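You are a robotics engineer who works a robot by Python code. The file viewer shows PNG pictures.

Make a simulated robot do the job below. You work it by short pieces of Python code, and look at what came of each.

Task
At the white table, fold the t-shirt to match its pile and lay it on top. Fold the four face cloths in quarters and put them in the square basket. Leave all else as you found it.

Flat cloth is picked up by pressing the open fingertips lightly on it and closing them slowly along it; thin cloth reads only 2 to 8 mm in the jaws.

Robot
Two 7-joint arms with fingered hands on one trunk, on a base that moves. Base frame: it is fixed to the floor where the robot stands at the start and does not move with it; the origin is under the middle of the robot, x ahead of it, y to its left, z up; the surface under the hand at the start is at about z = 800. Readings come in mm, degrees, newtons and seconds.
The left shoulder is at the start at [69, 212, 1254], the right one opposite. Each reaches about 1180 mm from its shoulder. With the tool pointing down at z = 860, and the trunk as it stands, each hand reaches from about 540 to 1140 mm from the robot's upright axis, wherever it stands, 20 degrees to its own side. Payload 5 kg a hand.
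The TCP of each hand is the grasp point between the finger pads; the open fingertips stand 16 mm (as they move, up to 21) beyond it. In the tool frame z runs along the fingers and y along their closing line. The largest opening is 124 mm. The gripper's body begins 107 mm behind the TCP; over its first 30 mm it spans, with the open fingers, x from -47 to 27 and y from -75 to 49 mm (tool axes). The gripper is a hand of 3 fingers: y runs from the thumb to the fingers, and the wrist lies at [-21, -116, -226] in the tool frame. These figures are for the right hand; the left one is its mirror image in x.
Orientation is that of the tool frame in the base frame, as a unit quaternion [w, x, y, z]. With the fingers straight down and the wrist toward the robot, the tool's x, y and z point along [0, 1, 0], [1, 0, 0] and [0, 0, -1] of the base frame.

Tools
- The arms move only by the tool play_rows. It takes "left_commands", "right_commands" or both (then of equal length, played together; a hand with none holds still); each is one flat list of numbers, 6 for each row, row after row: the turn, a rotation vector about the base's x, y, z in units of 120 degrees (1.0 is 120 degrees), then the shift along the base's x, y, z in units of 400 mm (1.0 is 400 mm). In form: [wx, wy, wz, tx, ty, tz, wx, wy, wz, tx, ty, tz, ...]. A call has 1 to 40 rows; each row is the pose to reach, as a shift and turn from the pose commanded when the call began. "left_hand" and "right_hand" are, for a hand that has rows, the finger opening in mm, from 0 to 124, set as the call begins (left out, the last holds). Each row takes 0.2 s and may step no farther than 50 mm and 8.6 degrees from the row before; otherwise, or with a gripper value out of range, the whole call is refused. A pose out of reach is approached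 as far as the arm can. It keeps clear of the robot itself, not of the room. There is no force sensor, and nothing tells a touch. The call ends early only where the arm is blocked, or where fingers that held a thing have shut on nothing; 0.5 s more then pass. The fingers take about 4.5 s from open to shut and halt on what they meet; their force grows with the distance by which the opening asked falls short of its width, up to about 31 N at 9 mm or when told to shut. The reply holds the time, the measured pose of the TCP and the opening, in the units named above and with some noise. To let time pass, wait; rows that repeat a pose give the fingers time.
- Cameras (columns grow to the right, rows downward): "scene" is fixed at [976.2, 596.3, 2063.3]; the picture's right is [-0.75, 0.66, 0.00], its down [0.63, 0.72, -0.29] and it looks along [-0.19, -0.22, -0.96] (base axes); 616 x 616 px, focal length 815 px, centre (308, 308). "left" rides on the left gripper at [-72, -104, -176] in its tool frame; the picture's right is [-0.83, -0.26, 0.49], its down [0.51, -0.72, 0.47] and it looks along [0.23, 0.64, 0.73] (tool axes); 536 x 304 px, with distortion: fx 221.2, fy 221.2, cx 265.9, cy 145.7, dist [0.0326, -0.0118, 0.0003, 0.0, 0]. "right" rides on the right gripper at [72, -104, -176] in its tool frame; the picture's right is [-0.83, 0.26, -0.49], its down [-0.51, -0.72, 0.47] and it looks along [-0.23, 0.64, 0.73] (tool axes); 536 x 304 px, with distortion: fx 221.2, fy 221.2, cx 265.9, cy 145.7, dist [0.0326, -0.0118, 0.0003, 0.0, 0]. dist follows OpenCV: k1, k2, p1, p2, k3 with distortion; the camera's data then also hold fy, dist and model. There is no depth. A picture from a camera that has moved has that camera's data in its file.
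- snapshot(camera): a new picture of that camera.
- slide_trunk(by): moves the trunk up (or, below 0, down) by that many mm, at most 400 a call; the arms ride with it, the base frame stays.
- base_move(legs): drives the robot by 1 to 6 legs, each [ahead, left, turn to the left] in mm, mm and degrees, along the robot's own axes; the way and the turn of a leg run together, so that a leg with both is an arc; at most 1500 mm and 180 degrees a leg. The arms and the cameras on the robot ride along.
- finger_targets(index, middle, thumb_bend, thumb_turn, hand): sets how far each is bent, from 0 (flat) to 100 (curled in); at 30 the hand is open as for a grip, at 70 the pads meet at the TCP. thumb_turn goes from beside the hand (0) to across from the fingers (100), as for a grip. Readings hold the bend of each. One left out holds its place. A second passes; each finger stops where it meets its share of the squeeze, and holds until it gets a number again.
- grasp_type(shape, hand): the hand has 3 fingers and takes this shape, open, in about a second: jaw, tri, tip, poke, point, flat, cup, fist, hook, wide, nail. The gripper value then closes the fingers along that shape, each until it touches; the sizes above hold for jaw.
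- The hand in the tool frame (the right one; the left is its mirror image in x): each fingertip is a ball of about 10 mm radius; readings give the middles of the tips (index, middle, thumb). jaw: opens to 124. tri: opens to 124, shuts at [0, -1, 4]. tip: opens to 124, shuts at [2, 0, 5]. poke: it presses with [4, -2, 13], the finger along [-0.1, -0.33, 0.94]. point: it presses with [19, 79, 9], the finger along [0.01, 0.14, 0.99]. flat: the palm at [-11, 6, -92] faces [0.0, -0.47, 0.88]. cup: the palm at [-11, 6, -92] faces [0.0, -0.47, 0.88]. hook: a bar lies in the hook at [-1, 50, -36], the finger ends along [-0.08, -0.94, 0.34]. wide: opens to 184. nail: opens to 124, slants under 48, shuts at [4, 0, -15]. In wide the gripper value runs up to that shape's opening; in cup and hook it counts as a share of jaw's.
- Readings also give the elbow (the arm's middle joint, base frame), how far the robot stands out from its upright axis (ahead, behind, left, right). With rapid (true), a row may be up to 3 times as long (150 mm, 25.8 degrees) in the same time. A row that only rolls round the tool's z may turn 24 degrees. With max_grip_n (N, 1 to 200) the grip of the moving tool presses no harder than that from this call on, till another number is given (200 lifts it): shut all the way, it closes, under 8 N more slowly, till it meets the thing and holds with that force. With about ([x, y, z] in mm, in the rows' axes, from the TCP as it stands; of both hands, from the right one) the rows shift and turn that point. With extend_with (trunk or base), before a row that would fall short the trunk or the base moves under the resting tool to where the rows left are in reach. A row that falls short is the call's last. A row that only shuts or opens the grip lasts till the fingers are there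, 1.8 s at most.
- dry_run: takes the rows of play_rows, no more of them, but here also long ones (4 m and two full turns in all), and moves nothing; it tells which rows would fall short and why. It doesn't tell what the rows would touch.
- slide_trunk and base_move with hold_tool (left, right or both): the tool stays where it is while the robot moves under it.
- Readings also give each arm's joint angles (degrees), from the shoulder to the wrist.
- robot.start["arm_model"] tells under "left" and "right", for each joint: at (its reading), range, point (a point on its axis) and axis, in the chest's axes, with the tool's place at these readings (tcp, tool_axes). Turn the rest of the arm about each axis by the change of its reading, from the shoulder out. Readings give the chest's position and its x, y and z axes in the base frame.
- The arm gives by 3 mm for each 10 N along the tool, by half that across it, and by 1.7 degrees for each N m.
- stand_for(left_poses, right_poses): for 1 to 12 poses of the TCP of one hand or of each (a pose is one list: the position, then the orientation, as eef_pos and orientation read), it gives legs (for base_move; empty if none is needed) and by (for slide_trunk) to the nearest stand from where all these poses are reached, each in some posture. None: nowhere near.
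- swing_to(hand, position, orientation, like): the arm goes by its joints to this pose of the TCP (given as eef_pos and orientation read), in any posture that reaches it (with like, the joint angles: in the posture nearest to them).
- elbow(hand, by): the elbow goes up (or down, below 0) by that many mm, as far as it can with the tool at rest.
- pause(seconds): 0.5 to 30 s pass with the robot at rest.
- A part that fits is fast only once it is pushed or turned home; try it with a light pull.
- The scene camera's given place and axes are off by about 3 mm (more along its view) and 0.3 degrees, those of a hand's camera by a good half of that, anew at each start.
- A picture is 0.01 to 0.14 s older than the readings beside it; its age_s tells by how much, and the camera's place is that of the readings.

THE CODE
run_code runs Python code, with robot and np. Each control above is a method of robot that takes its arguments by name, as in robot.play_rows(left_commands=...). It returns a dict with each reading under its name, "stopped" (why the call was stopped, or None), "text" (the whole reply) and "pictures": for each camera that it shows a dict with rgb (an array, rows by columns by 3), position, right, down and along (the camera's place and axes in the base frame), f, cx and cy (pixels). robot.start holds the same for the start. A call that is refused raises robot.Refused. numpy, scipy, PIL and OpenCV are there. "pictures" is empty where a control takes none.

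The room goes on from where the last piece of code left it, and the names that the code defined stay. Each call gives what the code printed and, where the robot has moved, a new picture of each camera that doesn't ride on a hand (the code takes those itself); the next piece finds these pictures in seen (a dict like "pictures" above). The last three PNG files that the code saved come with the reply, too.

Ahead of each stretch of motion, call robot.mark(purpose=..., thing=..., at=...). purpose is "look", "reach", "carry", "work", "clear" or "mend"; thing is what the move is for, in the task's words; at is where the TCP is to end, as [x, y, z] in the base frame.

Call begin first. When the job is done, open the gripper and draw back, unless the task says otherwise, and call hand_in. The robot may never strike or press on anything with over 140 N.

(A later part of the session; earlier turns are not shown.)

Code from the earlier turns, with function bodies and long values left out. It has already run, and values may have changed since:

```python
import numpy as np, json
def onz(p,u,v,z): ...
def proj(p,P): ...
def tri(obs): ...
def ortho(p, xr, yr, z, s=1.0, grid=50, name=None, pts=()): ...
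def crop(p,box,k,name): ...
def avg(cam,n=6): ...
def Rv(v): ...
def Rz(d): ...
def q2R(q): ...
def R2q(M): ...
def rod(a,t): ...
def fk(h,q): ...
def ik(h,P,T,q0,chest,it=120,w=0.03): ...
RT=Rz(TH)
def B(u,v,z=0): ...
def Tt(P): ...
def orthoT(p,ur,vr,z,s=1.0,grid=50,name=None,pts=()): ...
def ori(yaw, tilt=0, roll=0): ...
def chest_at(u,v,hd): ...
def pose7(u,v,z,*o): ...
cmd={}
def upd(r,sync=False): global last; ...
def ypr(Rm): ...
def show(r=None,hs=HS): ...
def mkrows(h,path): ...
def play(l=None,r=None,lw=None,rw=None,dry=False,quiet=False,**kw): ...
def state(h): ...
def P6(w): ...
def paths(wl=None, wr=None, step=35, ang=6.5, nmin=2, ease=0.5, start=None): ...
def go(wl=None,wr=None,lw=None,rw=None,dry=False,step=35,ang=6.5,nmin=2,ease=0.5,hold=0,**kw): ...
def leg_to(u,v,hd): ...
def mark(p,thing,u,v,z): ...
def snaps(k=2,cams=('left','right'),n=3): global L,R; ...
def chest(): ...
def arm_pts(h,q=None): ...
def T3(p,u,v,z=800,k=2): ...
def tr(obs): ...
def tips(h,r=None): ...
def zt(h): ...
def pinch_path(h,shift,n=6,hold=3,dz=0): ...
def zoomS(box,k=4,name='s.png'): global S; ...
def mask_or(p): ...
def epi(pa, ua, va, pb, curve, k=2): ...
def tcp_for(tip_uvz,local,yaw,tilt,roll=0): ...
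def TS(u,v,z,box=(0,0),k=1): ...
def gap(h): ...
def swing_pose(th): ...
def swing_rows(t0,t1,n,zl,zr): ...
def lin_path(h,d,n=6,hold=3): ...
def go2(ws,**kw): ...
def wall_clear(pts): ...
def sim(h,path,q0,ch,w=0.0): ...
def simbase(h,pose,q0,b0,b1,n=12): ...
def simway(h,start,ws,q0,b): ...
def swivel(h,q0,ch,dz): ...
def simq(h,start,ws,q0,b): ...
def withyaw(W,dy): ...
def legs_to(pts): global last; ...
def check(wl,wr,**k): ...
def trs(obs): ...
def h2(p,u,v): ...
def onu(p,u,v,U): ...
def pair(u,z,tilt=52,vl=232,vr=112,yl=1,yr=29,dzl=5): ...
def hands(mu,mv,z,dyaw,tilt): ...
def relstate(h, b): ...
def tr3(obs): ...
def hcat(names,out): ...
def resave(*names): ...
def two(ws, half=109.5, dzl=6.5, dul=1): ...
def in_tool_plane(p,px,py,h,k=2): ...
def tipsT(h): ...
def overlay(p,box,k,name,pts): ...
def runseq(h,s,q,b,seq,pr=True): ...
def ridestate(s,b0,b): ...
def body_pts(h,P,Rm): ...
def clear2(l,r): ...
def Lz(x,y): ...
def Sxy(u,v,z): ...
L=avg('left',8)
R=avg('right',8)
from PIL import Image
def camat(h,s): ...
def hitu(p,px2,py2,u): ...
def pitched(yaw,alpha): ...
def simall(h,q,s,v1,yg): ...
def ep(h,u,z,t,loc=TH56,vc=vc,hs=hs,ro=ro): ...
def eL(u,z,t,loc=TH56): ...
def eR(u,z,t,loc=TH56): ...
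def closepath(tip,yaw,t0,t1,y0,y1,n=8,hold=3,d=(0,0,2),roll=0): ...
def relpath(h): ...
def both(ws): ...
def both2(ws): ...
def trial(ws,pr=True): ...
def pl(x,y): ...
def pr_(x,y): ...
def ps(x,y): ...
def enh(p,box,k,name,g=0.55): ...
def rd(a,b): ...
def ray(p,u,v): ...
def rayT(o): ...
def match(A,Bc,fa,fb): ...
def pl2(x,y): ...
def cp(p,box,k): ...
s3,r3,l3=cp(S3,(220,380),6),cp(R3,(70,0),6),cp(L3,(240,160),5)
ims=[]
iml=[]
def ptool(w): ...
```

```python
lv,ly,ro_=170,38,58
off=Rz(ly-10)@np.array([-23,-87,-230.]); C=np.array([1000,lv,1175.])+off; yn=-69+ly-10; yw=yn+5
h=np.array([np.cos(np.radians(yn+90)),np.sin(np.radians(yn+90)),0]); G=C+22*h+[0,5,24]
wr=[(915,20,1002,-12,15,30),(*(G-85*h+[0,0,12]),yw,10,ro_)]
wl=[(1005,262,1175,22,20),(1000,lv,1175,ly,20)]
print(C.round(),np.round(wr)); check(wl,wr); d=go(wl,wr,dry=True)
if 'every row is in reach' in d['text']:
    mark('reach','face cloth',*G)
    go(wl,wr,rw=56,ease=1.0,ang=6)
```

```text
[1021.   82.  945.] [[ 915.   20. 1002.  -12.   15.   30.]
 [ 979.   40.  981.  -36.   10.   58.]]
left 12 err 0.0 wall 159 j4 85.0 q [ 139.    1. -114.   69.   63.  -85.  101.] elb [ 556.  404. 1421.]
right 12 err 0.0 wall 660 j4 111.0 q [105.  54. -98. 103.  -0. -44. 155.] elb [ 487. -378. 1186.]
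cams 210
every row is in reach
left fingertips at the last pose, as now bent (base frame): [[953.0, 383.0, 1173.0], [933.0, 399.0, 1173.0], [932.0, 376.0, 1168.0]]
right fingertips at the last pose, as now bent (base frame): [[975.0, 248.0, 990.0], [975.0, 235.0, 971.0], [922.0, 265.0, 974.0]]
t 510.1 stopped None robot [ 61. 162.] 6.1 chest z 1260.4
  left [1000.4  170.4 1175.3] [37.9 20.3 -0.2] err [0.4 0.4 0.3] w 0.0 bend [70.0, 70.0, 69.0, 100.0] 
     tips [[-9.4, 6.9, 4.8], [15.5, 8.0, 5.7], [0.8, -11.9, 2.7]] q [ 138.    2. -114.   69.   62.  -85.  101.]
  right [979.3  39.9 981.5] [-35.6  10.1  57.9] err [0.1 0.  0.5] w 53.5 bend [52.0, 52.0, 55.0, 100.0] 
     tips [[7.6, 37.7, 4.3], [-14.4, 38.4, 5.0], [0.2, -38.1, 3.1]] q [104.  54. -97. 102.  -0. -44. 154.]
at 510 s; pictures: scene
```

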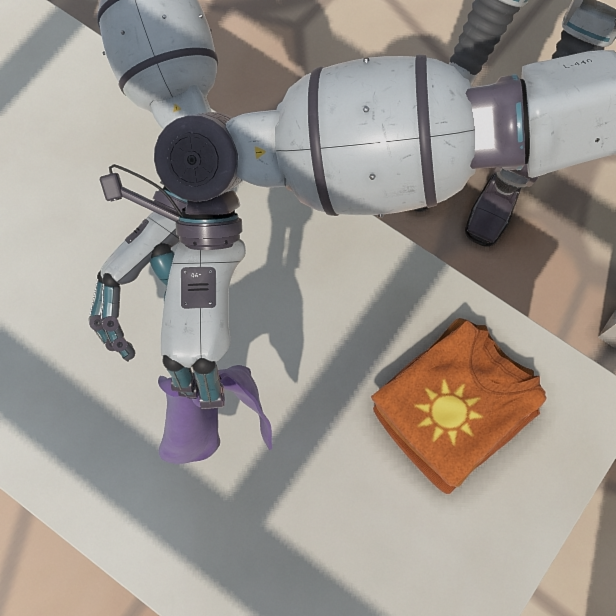

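```python
snaps(2,n=3); S=avg('scene',3); L3,R3,S3=L,R,S
print(gap('left'),tipsT('right').round())
for p in (S,L,R): print(proj(p,B(*C)).round())
Image.fromarray(S['rgb']).crop((100,250,400,550)).resize((1200,1200),Image.BICUBIC).save('s.png')
```

```text
[21.5 24.9] [[1013.   25.  992.]
 [1010.   14.  974.]
 [ 951.   64.  973.]]
[166. 388.]
[431. 298.]
[239. 208.]
at 511 s; pictures: left.png, right.png, s.png
```

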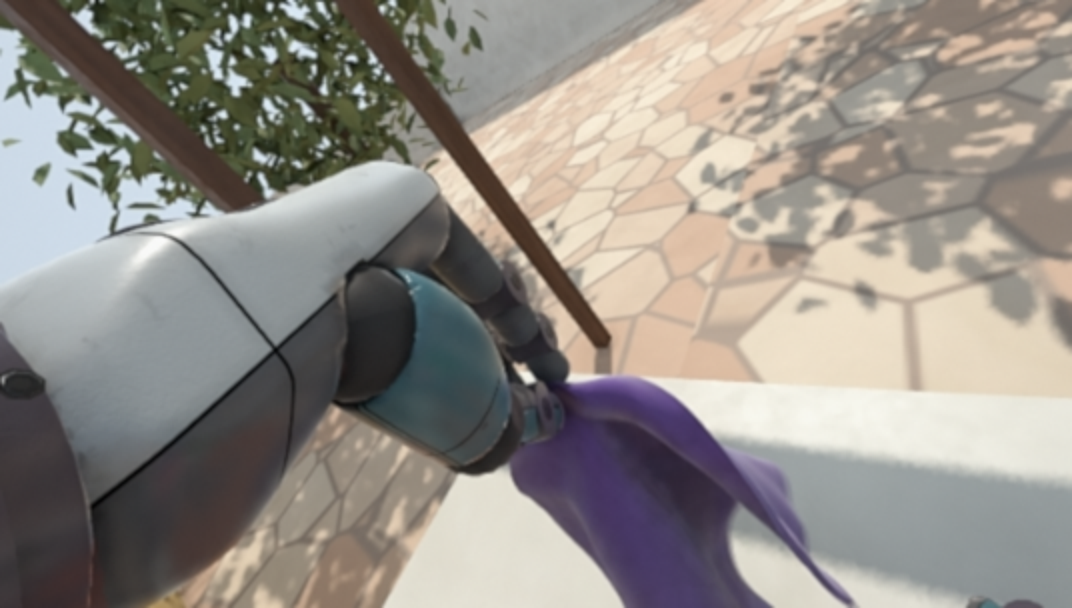

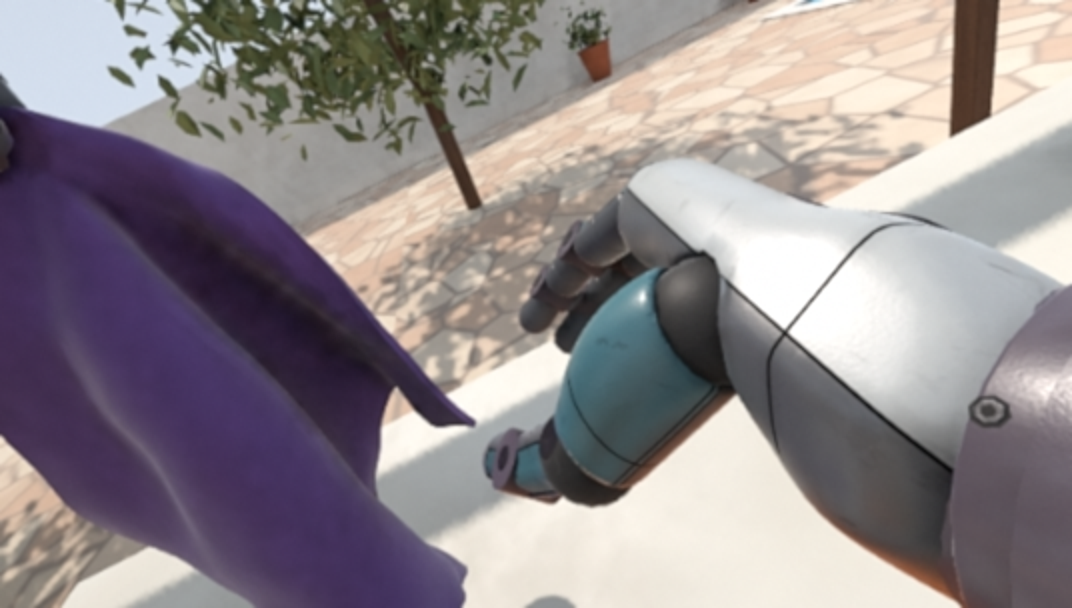

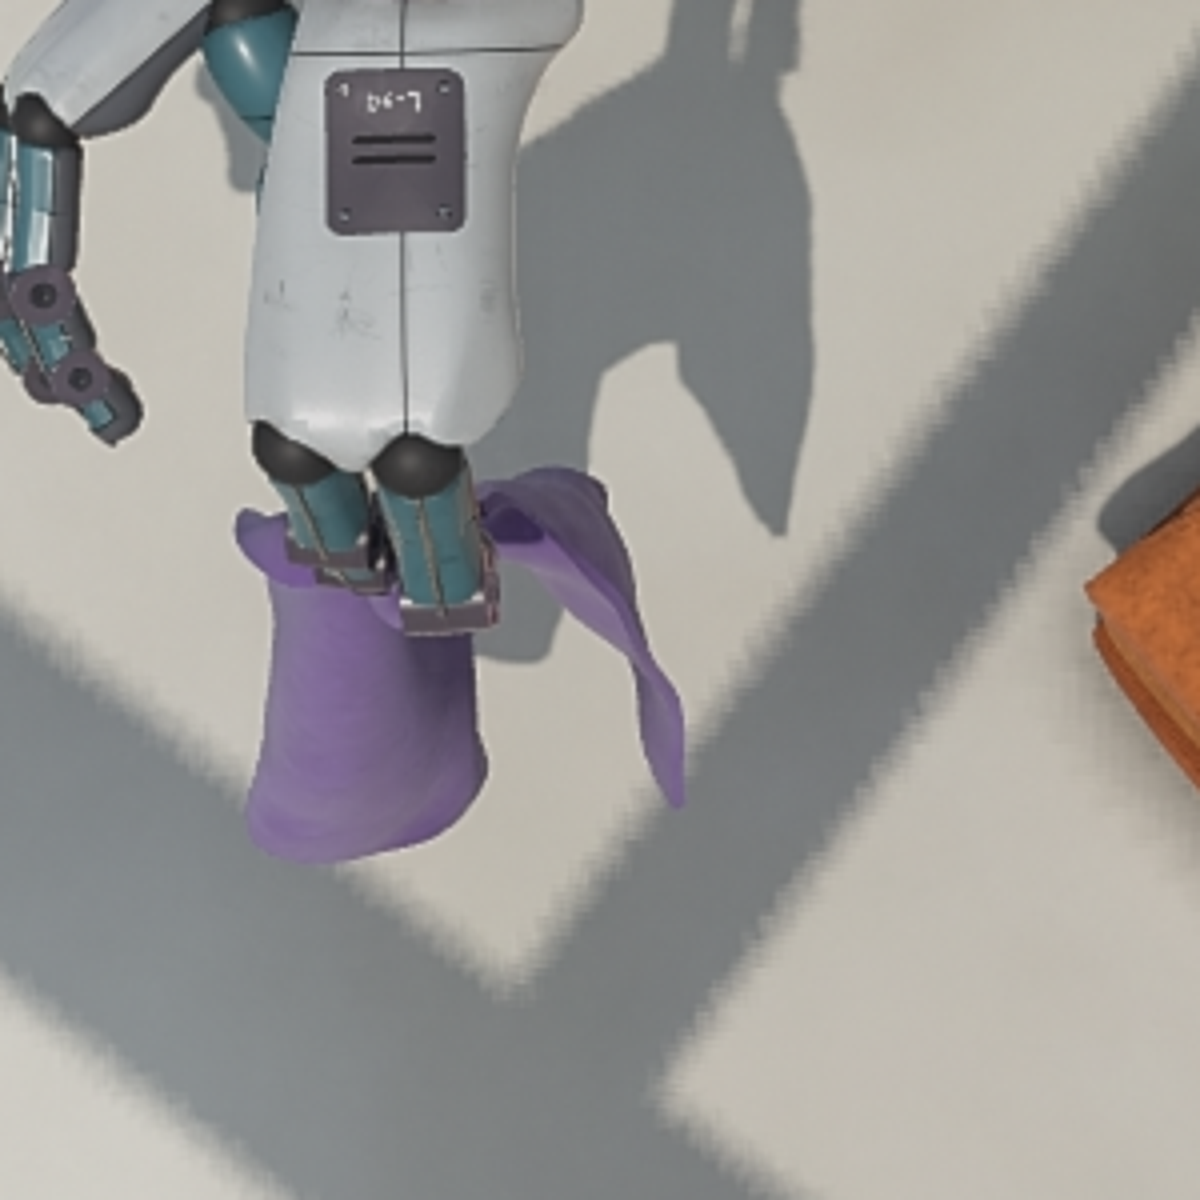

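```python
snaps(2,n=3); S=avg('scene',3); L3,R3,S3=L,R,S
crop(R,(150,130,290,260),8,'a.png'); crop(S,(140,350,230,440),10,'b.png'); crop(L,(340,200,460,304),8,'c.png')
```

```text
at 511 s; pictures: a.png, b.png, c.png
```

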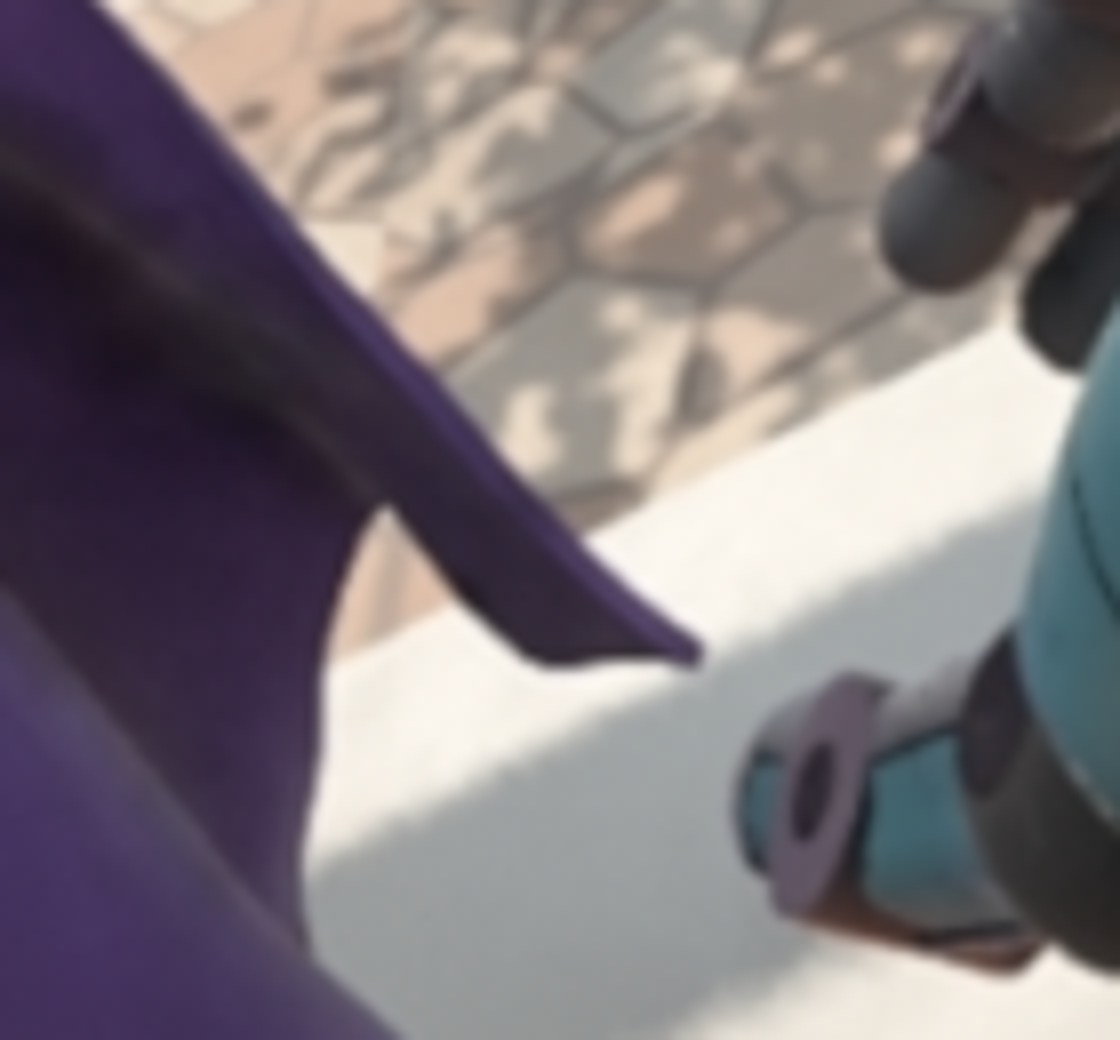

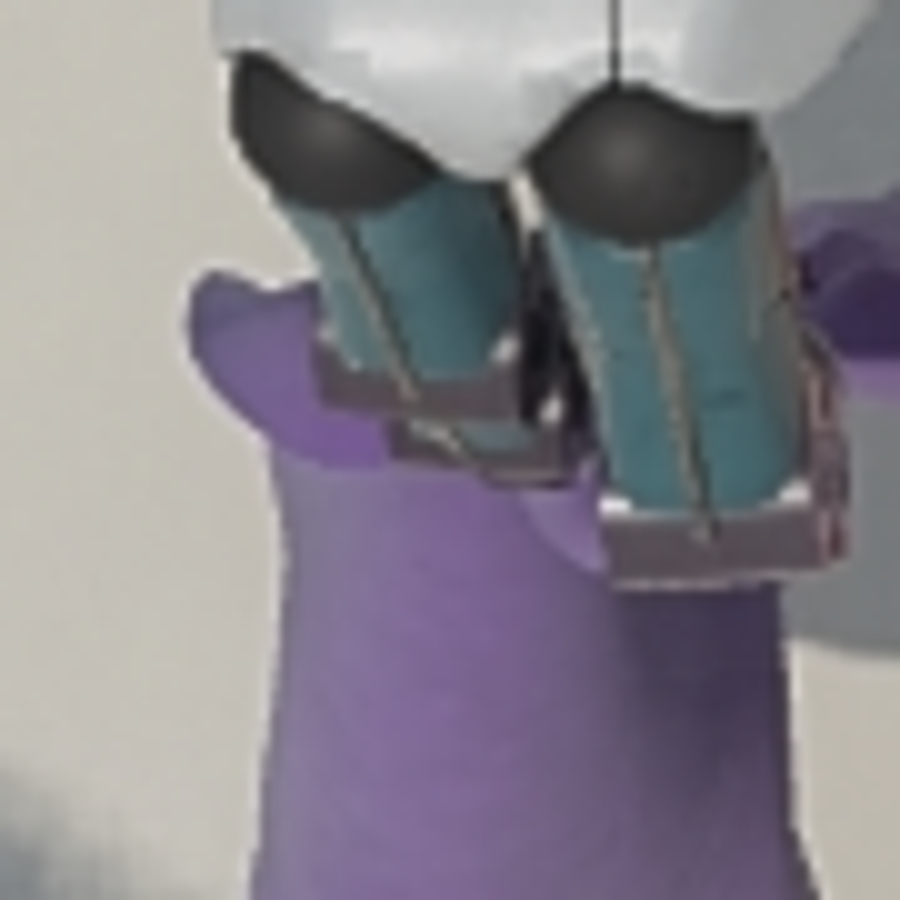

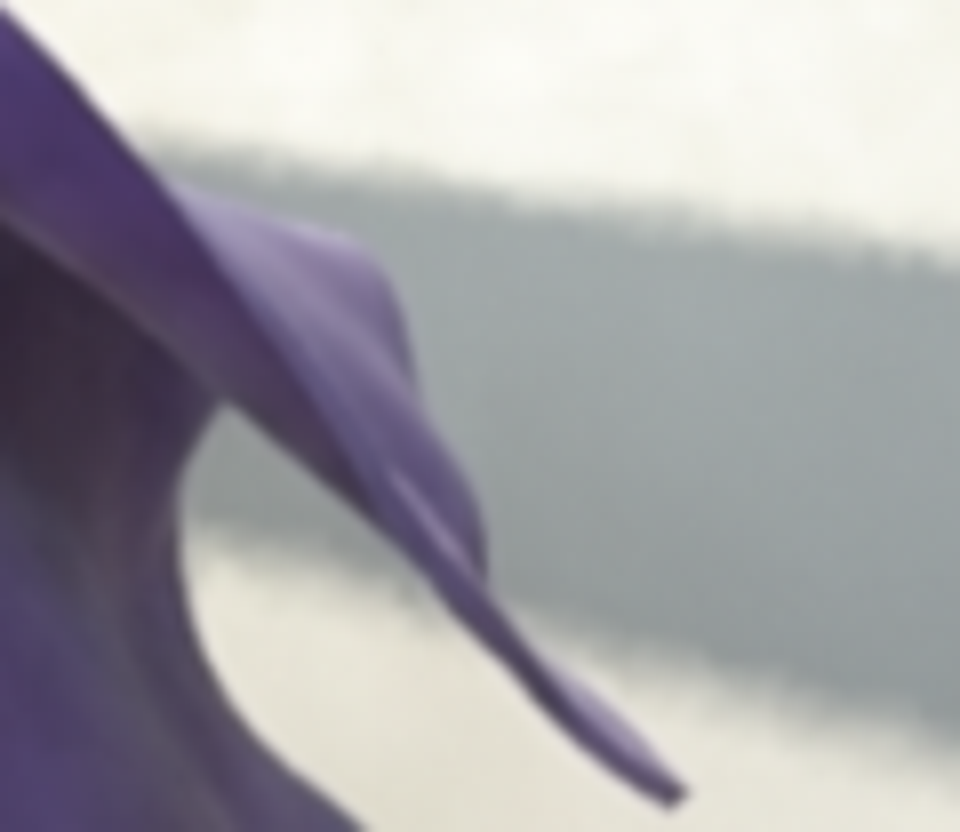

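```python
r3,s3,l3=cp(R3,(150,130),8),cp(S3,(140,350),10),cp(L3,(340,200),8)
X,e=tri([r3(702,658),l3(680,800)]); C=Tt(X); print(C.round(1),e,proj(S3,X))
print('side'); match([(650,612),(590,560),(520,490),(430,390),(330,290)],[(680,800),(600,745),(530,675),(450,590),(380,490),(300,360),(220,250)],r3,l3)
match([(650,612),(590,560),(520,490),(430,390),(330,290)],[(260,380),(230,330),(200,300),(215,272),(270,290),(320,285)],r3,s3)
print('bottom'); match([(640,660),(550,665),(490,620),(430,560)],[(680,800),(640,735),(550,660),(487,585),(480,500),(425,410),(380,265)],r3,l3)
```

```text
[1017.3   87.2  944.4] [1.6, 1.6] [170.53170059 388.54023529]
side
(650, 612) [[1014.0, 87.0, 959.0]]
(590, 560) [[1011.0, 89.0, 973.0]]
(520, 490) [[1009.0, 91.0, 990.0]]
(430, 390) [[1008.0, 92.0, 1010.0]]
(330, 290) [[1008.0, 95.0, 1028.0]]
(650, 612) ('min', array([1006.,   85.,  965.]), np.float64(0.5))
(590, 560) ('min', array([1007.,   88.,  976.]), np.float64(0.5))
(520, 490) [[1009.0, 91.0, 990.0]]
(430, 390) [[1011.0, 94.0, 1008.0]]
(330, 290) [[1013.0, 97.0, 1026.0]]
bottom
(640, 660) [[1025.0, 96.0, 943.0]]
(550, 665) [[1035.0, 111.0, 942.0]]
(490, 620) [[1059.0, 124.0, 938.0]]
(430, 560) [[1067.0, 129.0, 949.0]]
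at 511 s; pictures: none, as the robot has not moved
```

```python
G=np.array([1025,105,968.])
go(None,[(*(G-40*h+[0,0,6]),-36,10,58),(*G,-36,10,58)],step=20,ease=1.0)
snaps(2,n=2); print(tipsT('right').round())
crop(R,(170,120,330,280),6,'a.png'); crop(L,(340,200,500,304),6,'c.png')
```

```text
t 512.7 stopped None robot [ 61. 162.] 6.1 chest z 1260.6
  right [1024.9  105.5  967.8] [-36.   10.1  57.8] err [-0.1  0.5 -0.2] w 53.5 bend [52.0, 52.0, 55.0, 100.0] 
     tips [[7.6, 37.7, 4.3], [-14.4, 38.4, 5.0], [0.2, -38.1, 3.1]] q [100.  45. -92.  94.   1. -45. 151.]
[[1059.   90.  978.]
 [1056.   79.  960.]
 [ 996.  130.  960.]]
at 513 s; pictures: scene, right.png, a.png, c.png
```

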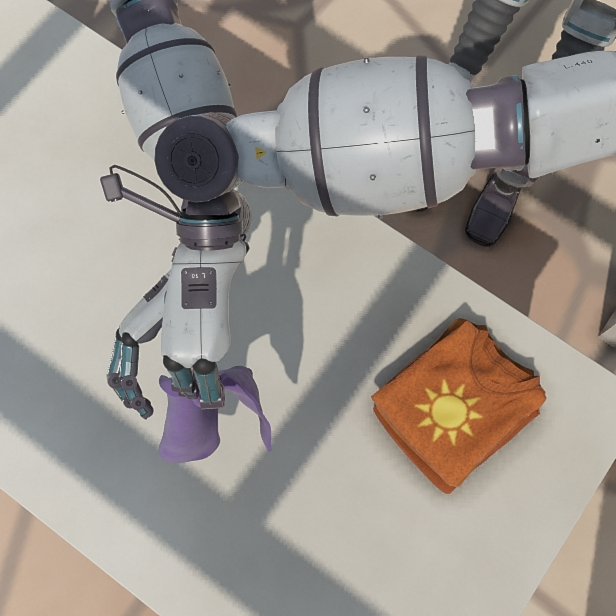

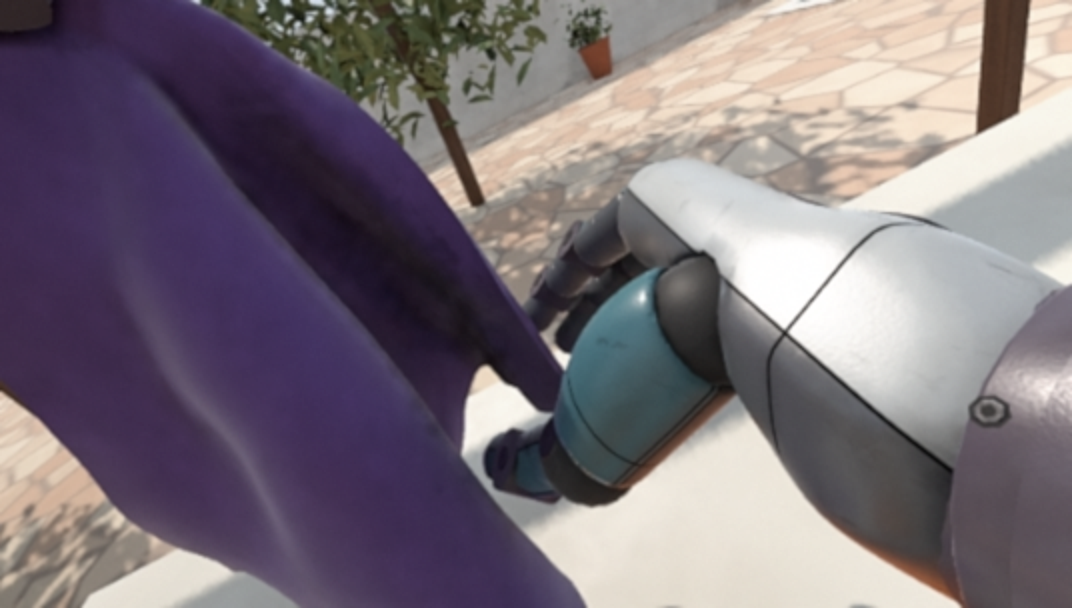

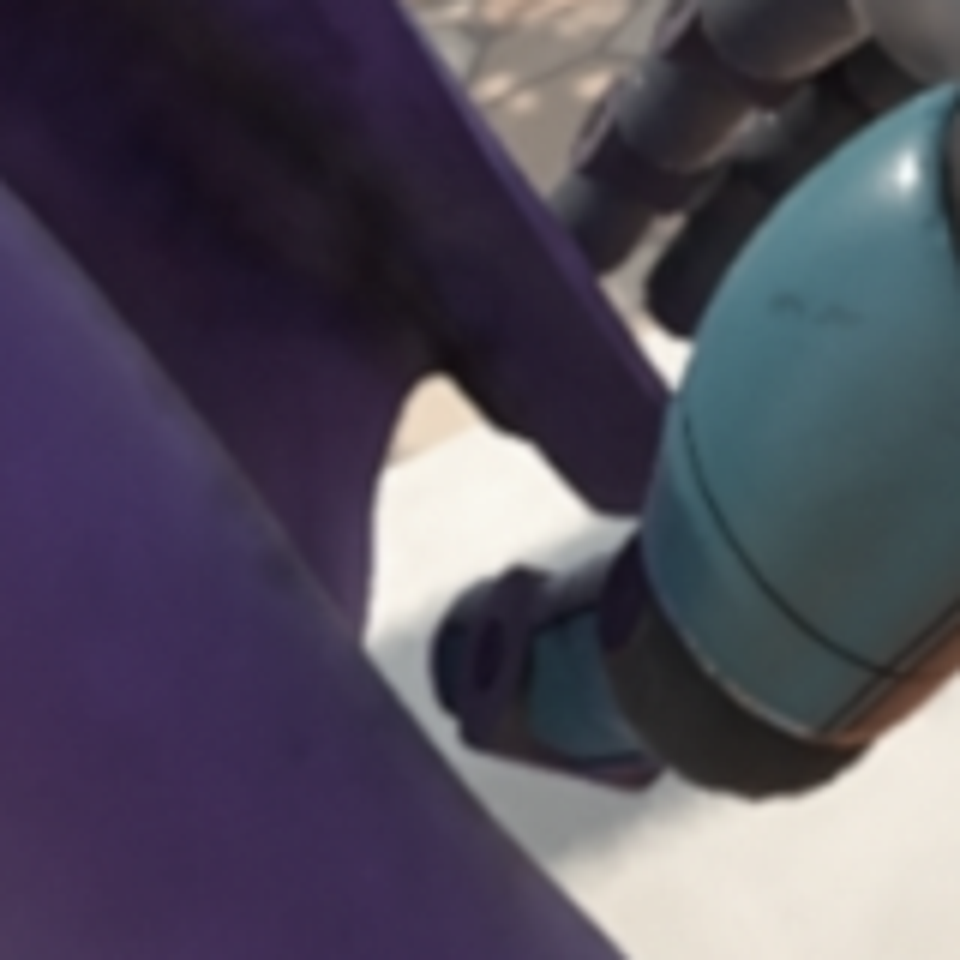

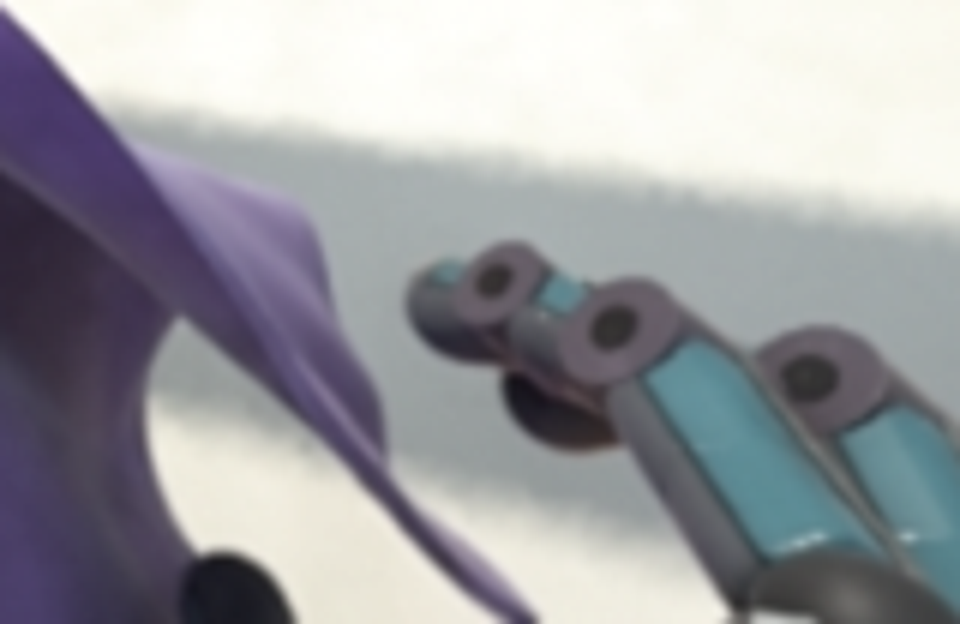

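```python
play(None,[cmd['right']]*3,rw=0)
print(gap('right'),gap('left')); snaps(2,n=2)
```

```text
t 516.1 stopped None robot [ 61. 162.] 6.1 chest z 1260.6
  right [1025.3  105.6  967.7] [-36.   10.1  57.8] err [ 0.3  0.6 -0.3] w 0.0 bend [70.0, 70.0, 69.0, 100.0] 
     tips [[8.4, 3.7, 5.5], [-14.8, 6.6, 6.2], [-0.3, -14.3, 4.3]] q [100.  45. -92.  94.   1. -45. 151.]
[20.  25.5] [21.5 24.9]
at 517 s; pictures: scene, left.png, right.png
```

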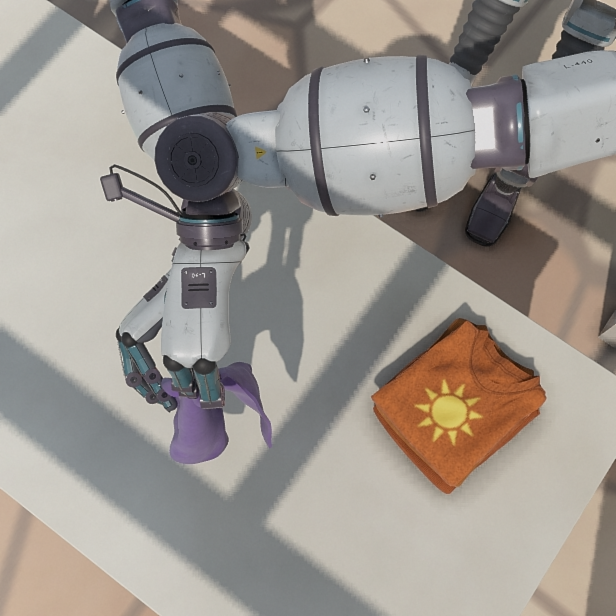

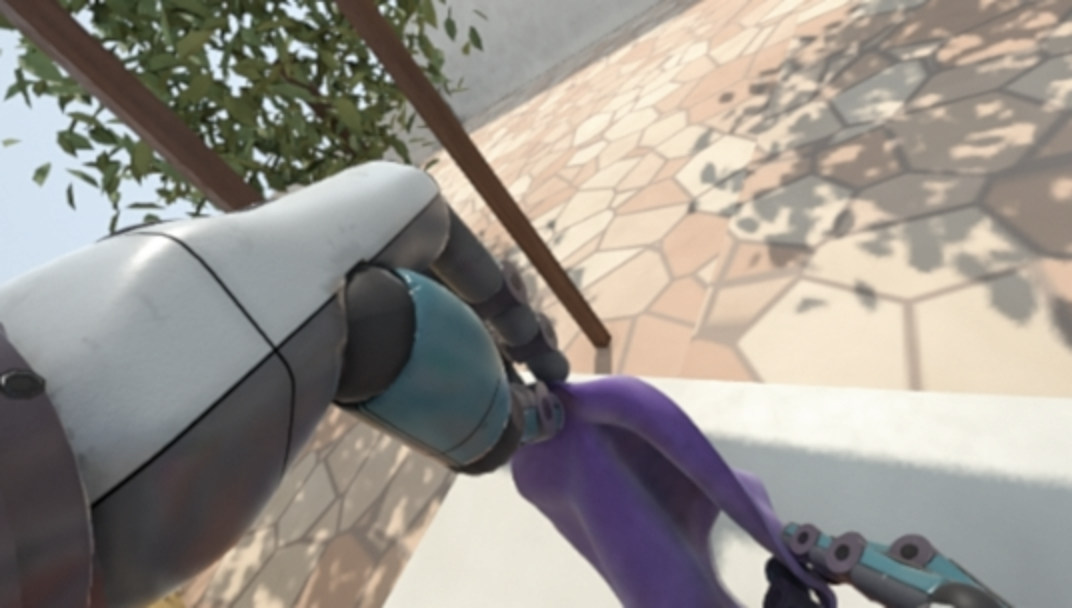

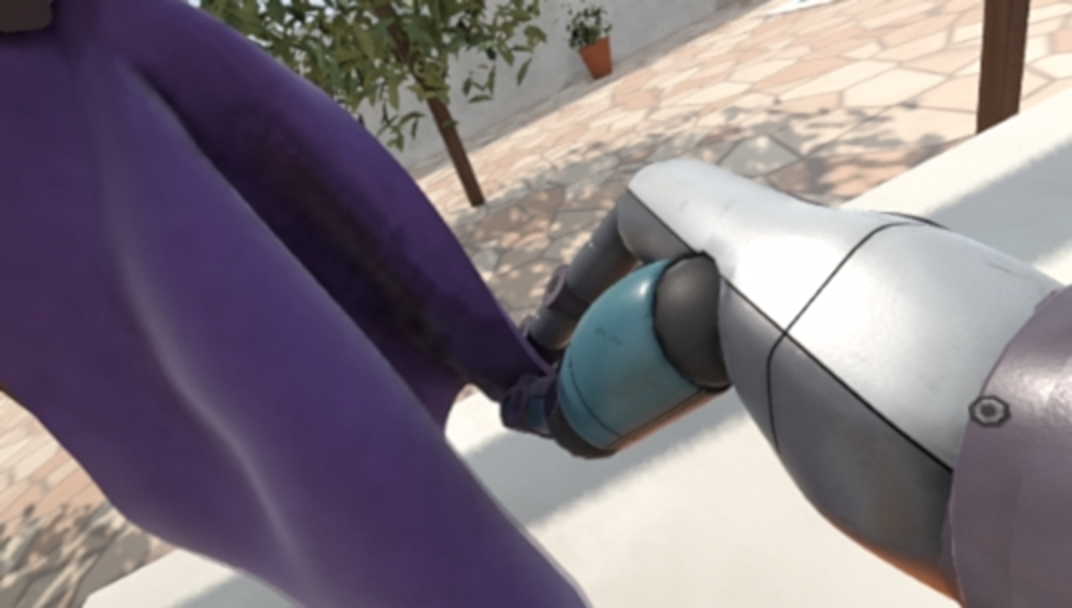

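```python
sl,sr=state('left'),state('right')
M0=(sl[:3]+sr[:3])/2; d0=sl[:3]-sr[:3]; n0=np.linalg.norm(d0); d0/=n0
M1=np.array([985,235,1145.]); d1=np.array([-np.sin(np.radians(6)),np.cos(np.radians(6)),0.03]); d1/=np.linalg.norm(d1)
om=np.arccos(d0@d1); wl=[];wr=[]
for f in (0.25,0.5,0.75,1):
    d=(np.sin((1-f)*om)*d0+np.sin(f*om)*d1)/np.sin(om); Ln=n0-4*np.sin(np.pi*f)
    M=M0+(M1-M0)*f; M[2]=M0[2]+(M1[2]-M0[2])*(1-(1-f)**1.5)
    ol=sl[3:]+(np.array([6,14,-4])-sl[3:])*min(1,f*1.2); orr=sr[3:]+(np.array([6,14,4])-sr[3:])*f
    wl.append((*(M+d*Ln/2),*ol)); wr.append((*(M-d*Ln/2),*orr))
print(np.round(wl),np.round(wr),n0)
check(wl,wr); l,r=paths(wl,wr); print(clear2(l,r),[round(np.linalg.norm(a[0]-b[0])) for a,b in zip(l,r)])
d=go(wl,wr,dry=True)
```

```text
[[ 9.920e+02  2.230e+02  1.185e+03  2.800e+01  1.800e+01 -1.000e+00]
 [ 9.840e+02  2.710e+02  1.183e+03  1.900e+01  1.600e+01 -2.000e+00]
 [ 9.780e+02  3.110e+02  1.171e+03  9.000e+00  1.500e+01 -4.000e+00]
 [ 9.740e+02  3.440e+02  1.148e+03  6.000e+00  1.400e+01 -4.000e+00]] [[1020.  100. 1010.  -25.   11.   45.]
 [1013.  102. 1055.  -15.   12.   31.]
 [1005.  110. 1100.   -4.   13.   18.]
 [ 996.  126. 1142.    6.   14.    4.]] 218.4010073236843
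left 11 err 0.0 wall 127 j4 90.0 q [ 138.   33. -112.   90.   62.  -52.   73.] elb [ 474.  653. 1397.]
right 11 err 0.0 wall 660 j4 94.0 q [ 141.   36. -118.   91.   63.  -47.   72.] elb [ 550. -258. 1408.]
cams 99
39 [218, 217, 216, 214, 214, 215, 215, 216, 217, 218, 218]
every row is in reach
left fingertips at the last pose, as now bent (base frame): [[887.0, 539.0, 1146.0], [881.0, 563.0, 1143.0], [866.0, 544.0, 1142.0]]
right fingertips at the last pose, as now bent (base frame): [[947.0, 349.0, 1139.0], [958.0, 328.0, 1137.0], [933.0, 336.0, 1135.0]]
at 518 s; pictures: scene
```

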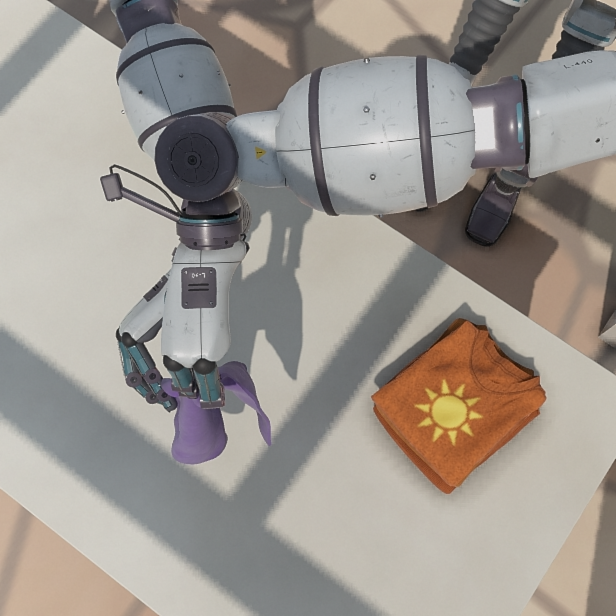

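```python
mark('work','face cloth',*wr[-1][:3])
go(wl,wr,ease=0.9,ang=6)
print(gap('left'),gap('right'))
```

```text
t 521.1 stopped None robot [ 61. 162.] 6.1 chest z 1260.4
  left [ 973.1  344.4 1148. ] [ 6.1 14.2 -4. ] err [-0.5  0.9 -0.3] w 0.0 bend [70.0, 70.0, 69.0, 100.0] 
     tips [[-9.4, 6.9, 4.8], [14.6, 7.1, 5.7], [0.8, -11.9, 2.7]] q [ 138.   33. -112.   90.   61.  -52.   74.]
  right [ 996.4  127.1 1142.1] [ 5.9 14.   4.2] err [0.  0.7 0.4] w 0.0 bend [70.0, 70.0, 69.0, 100.0] 
     tips [[8.4, 3.7, 5.5], [-14.8, 6.6, 6.2], [1.1, -15.2, 4.3]] q [ 141.   36. -117.   91.   63.  -47.   72.]
[21.5 23.7] [20.3 27. ]
at 521 s; pictures: scene
```

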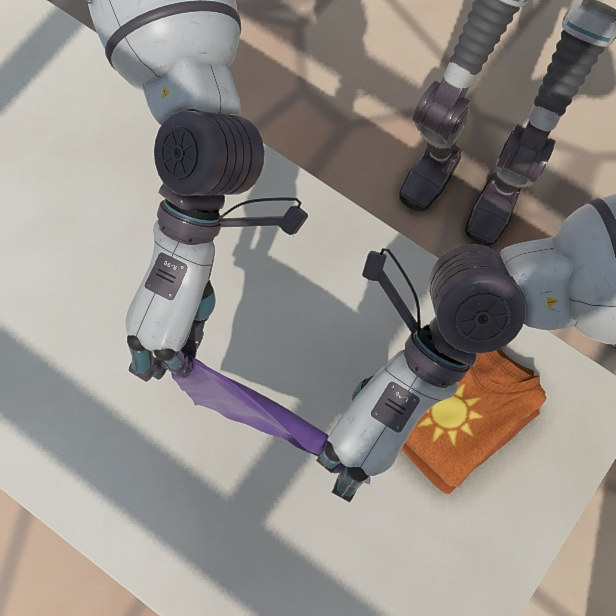

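```python
snaps(2,n=3); S=avg('scene',3); crop(S,(140,330,400,590),4,'s.png')
```

```text
at 522 s; pictures: left.png, right.png, s.png
```

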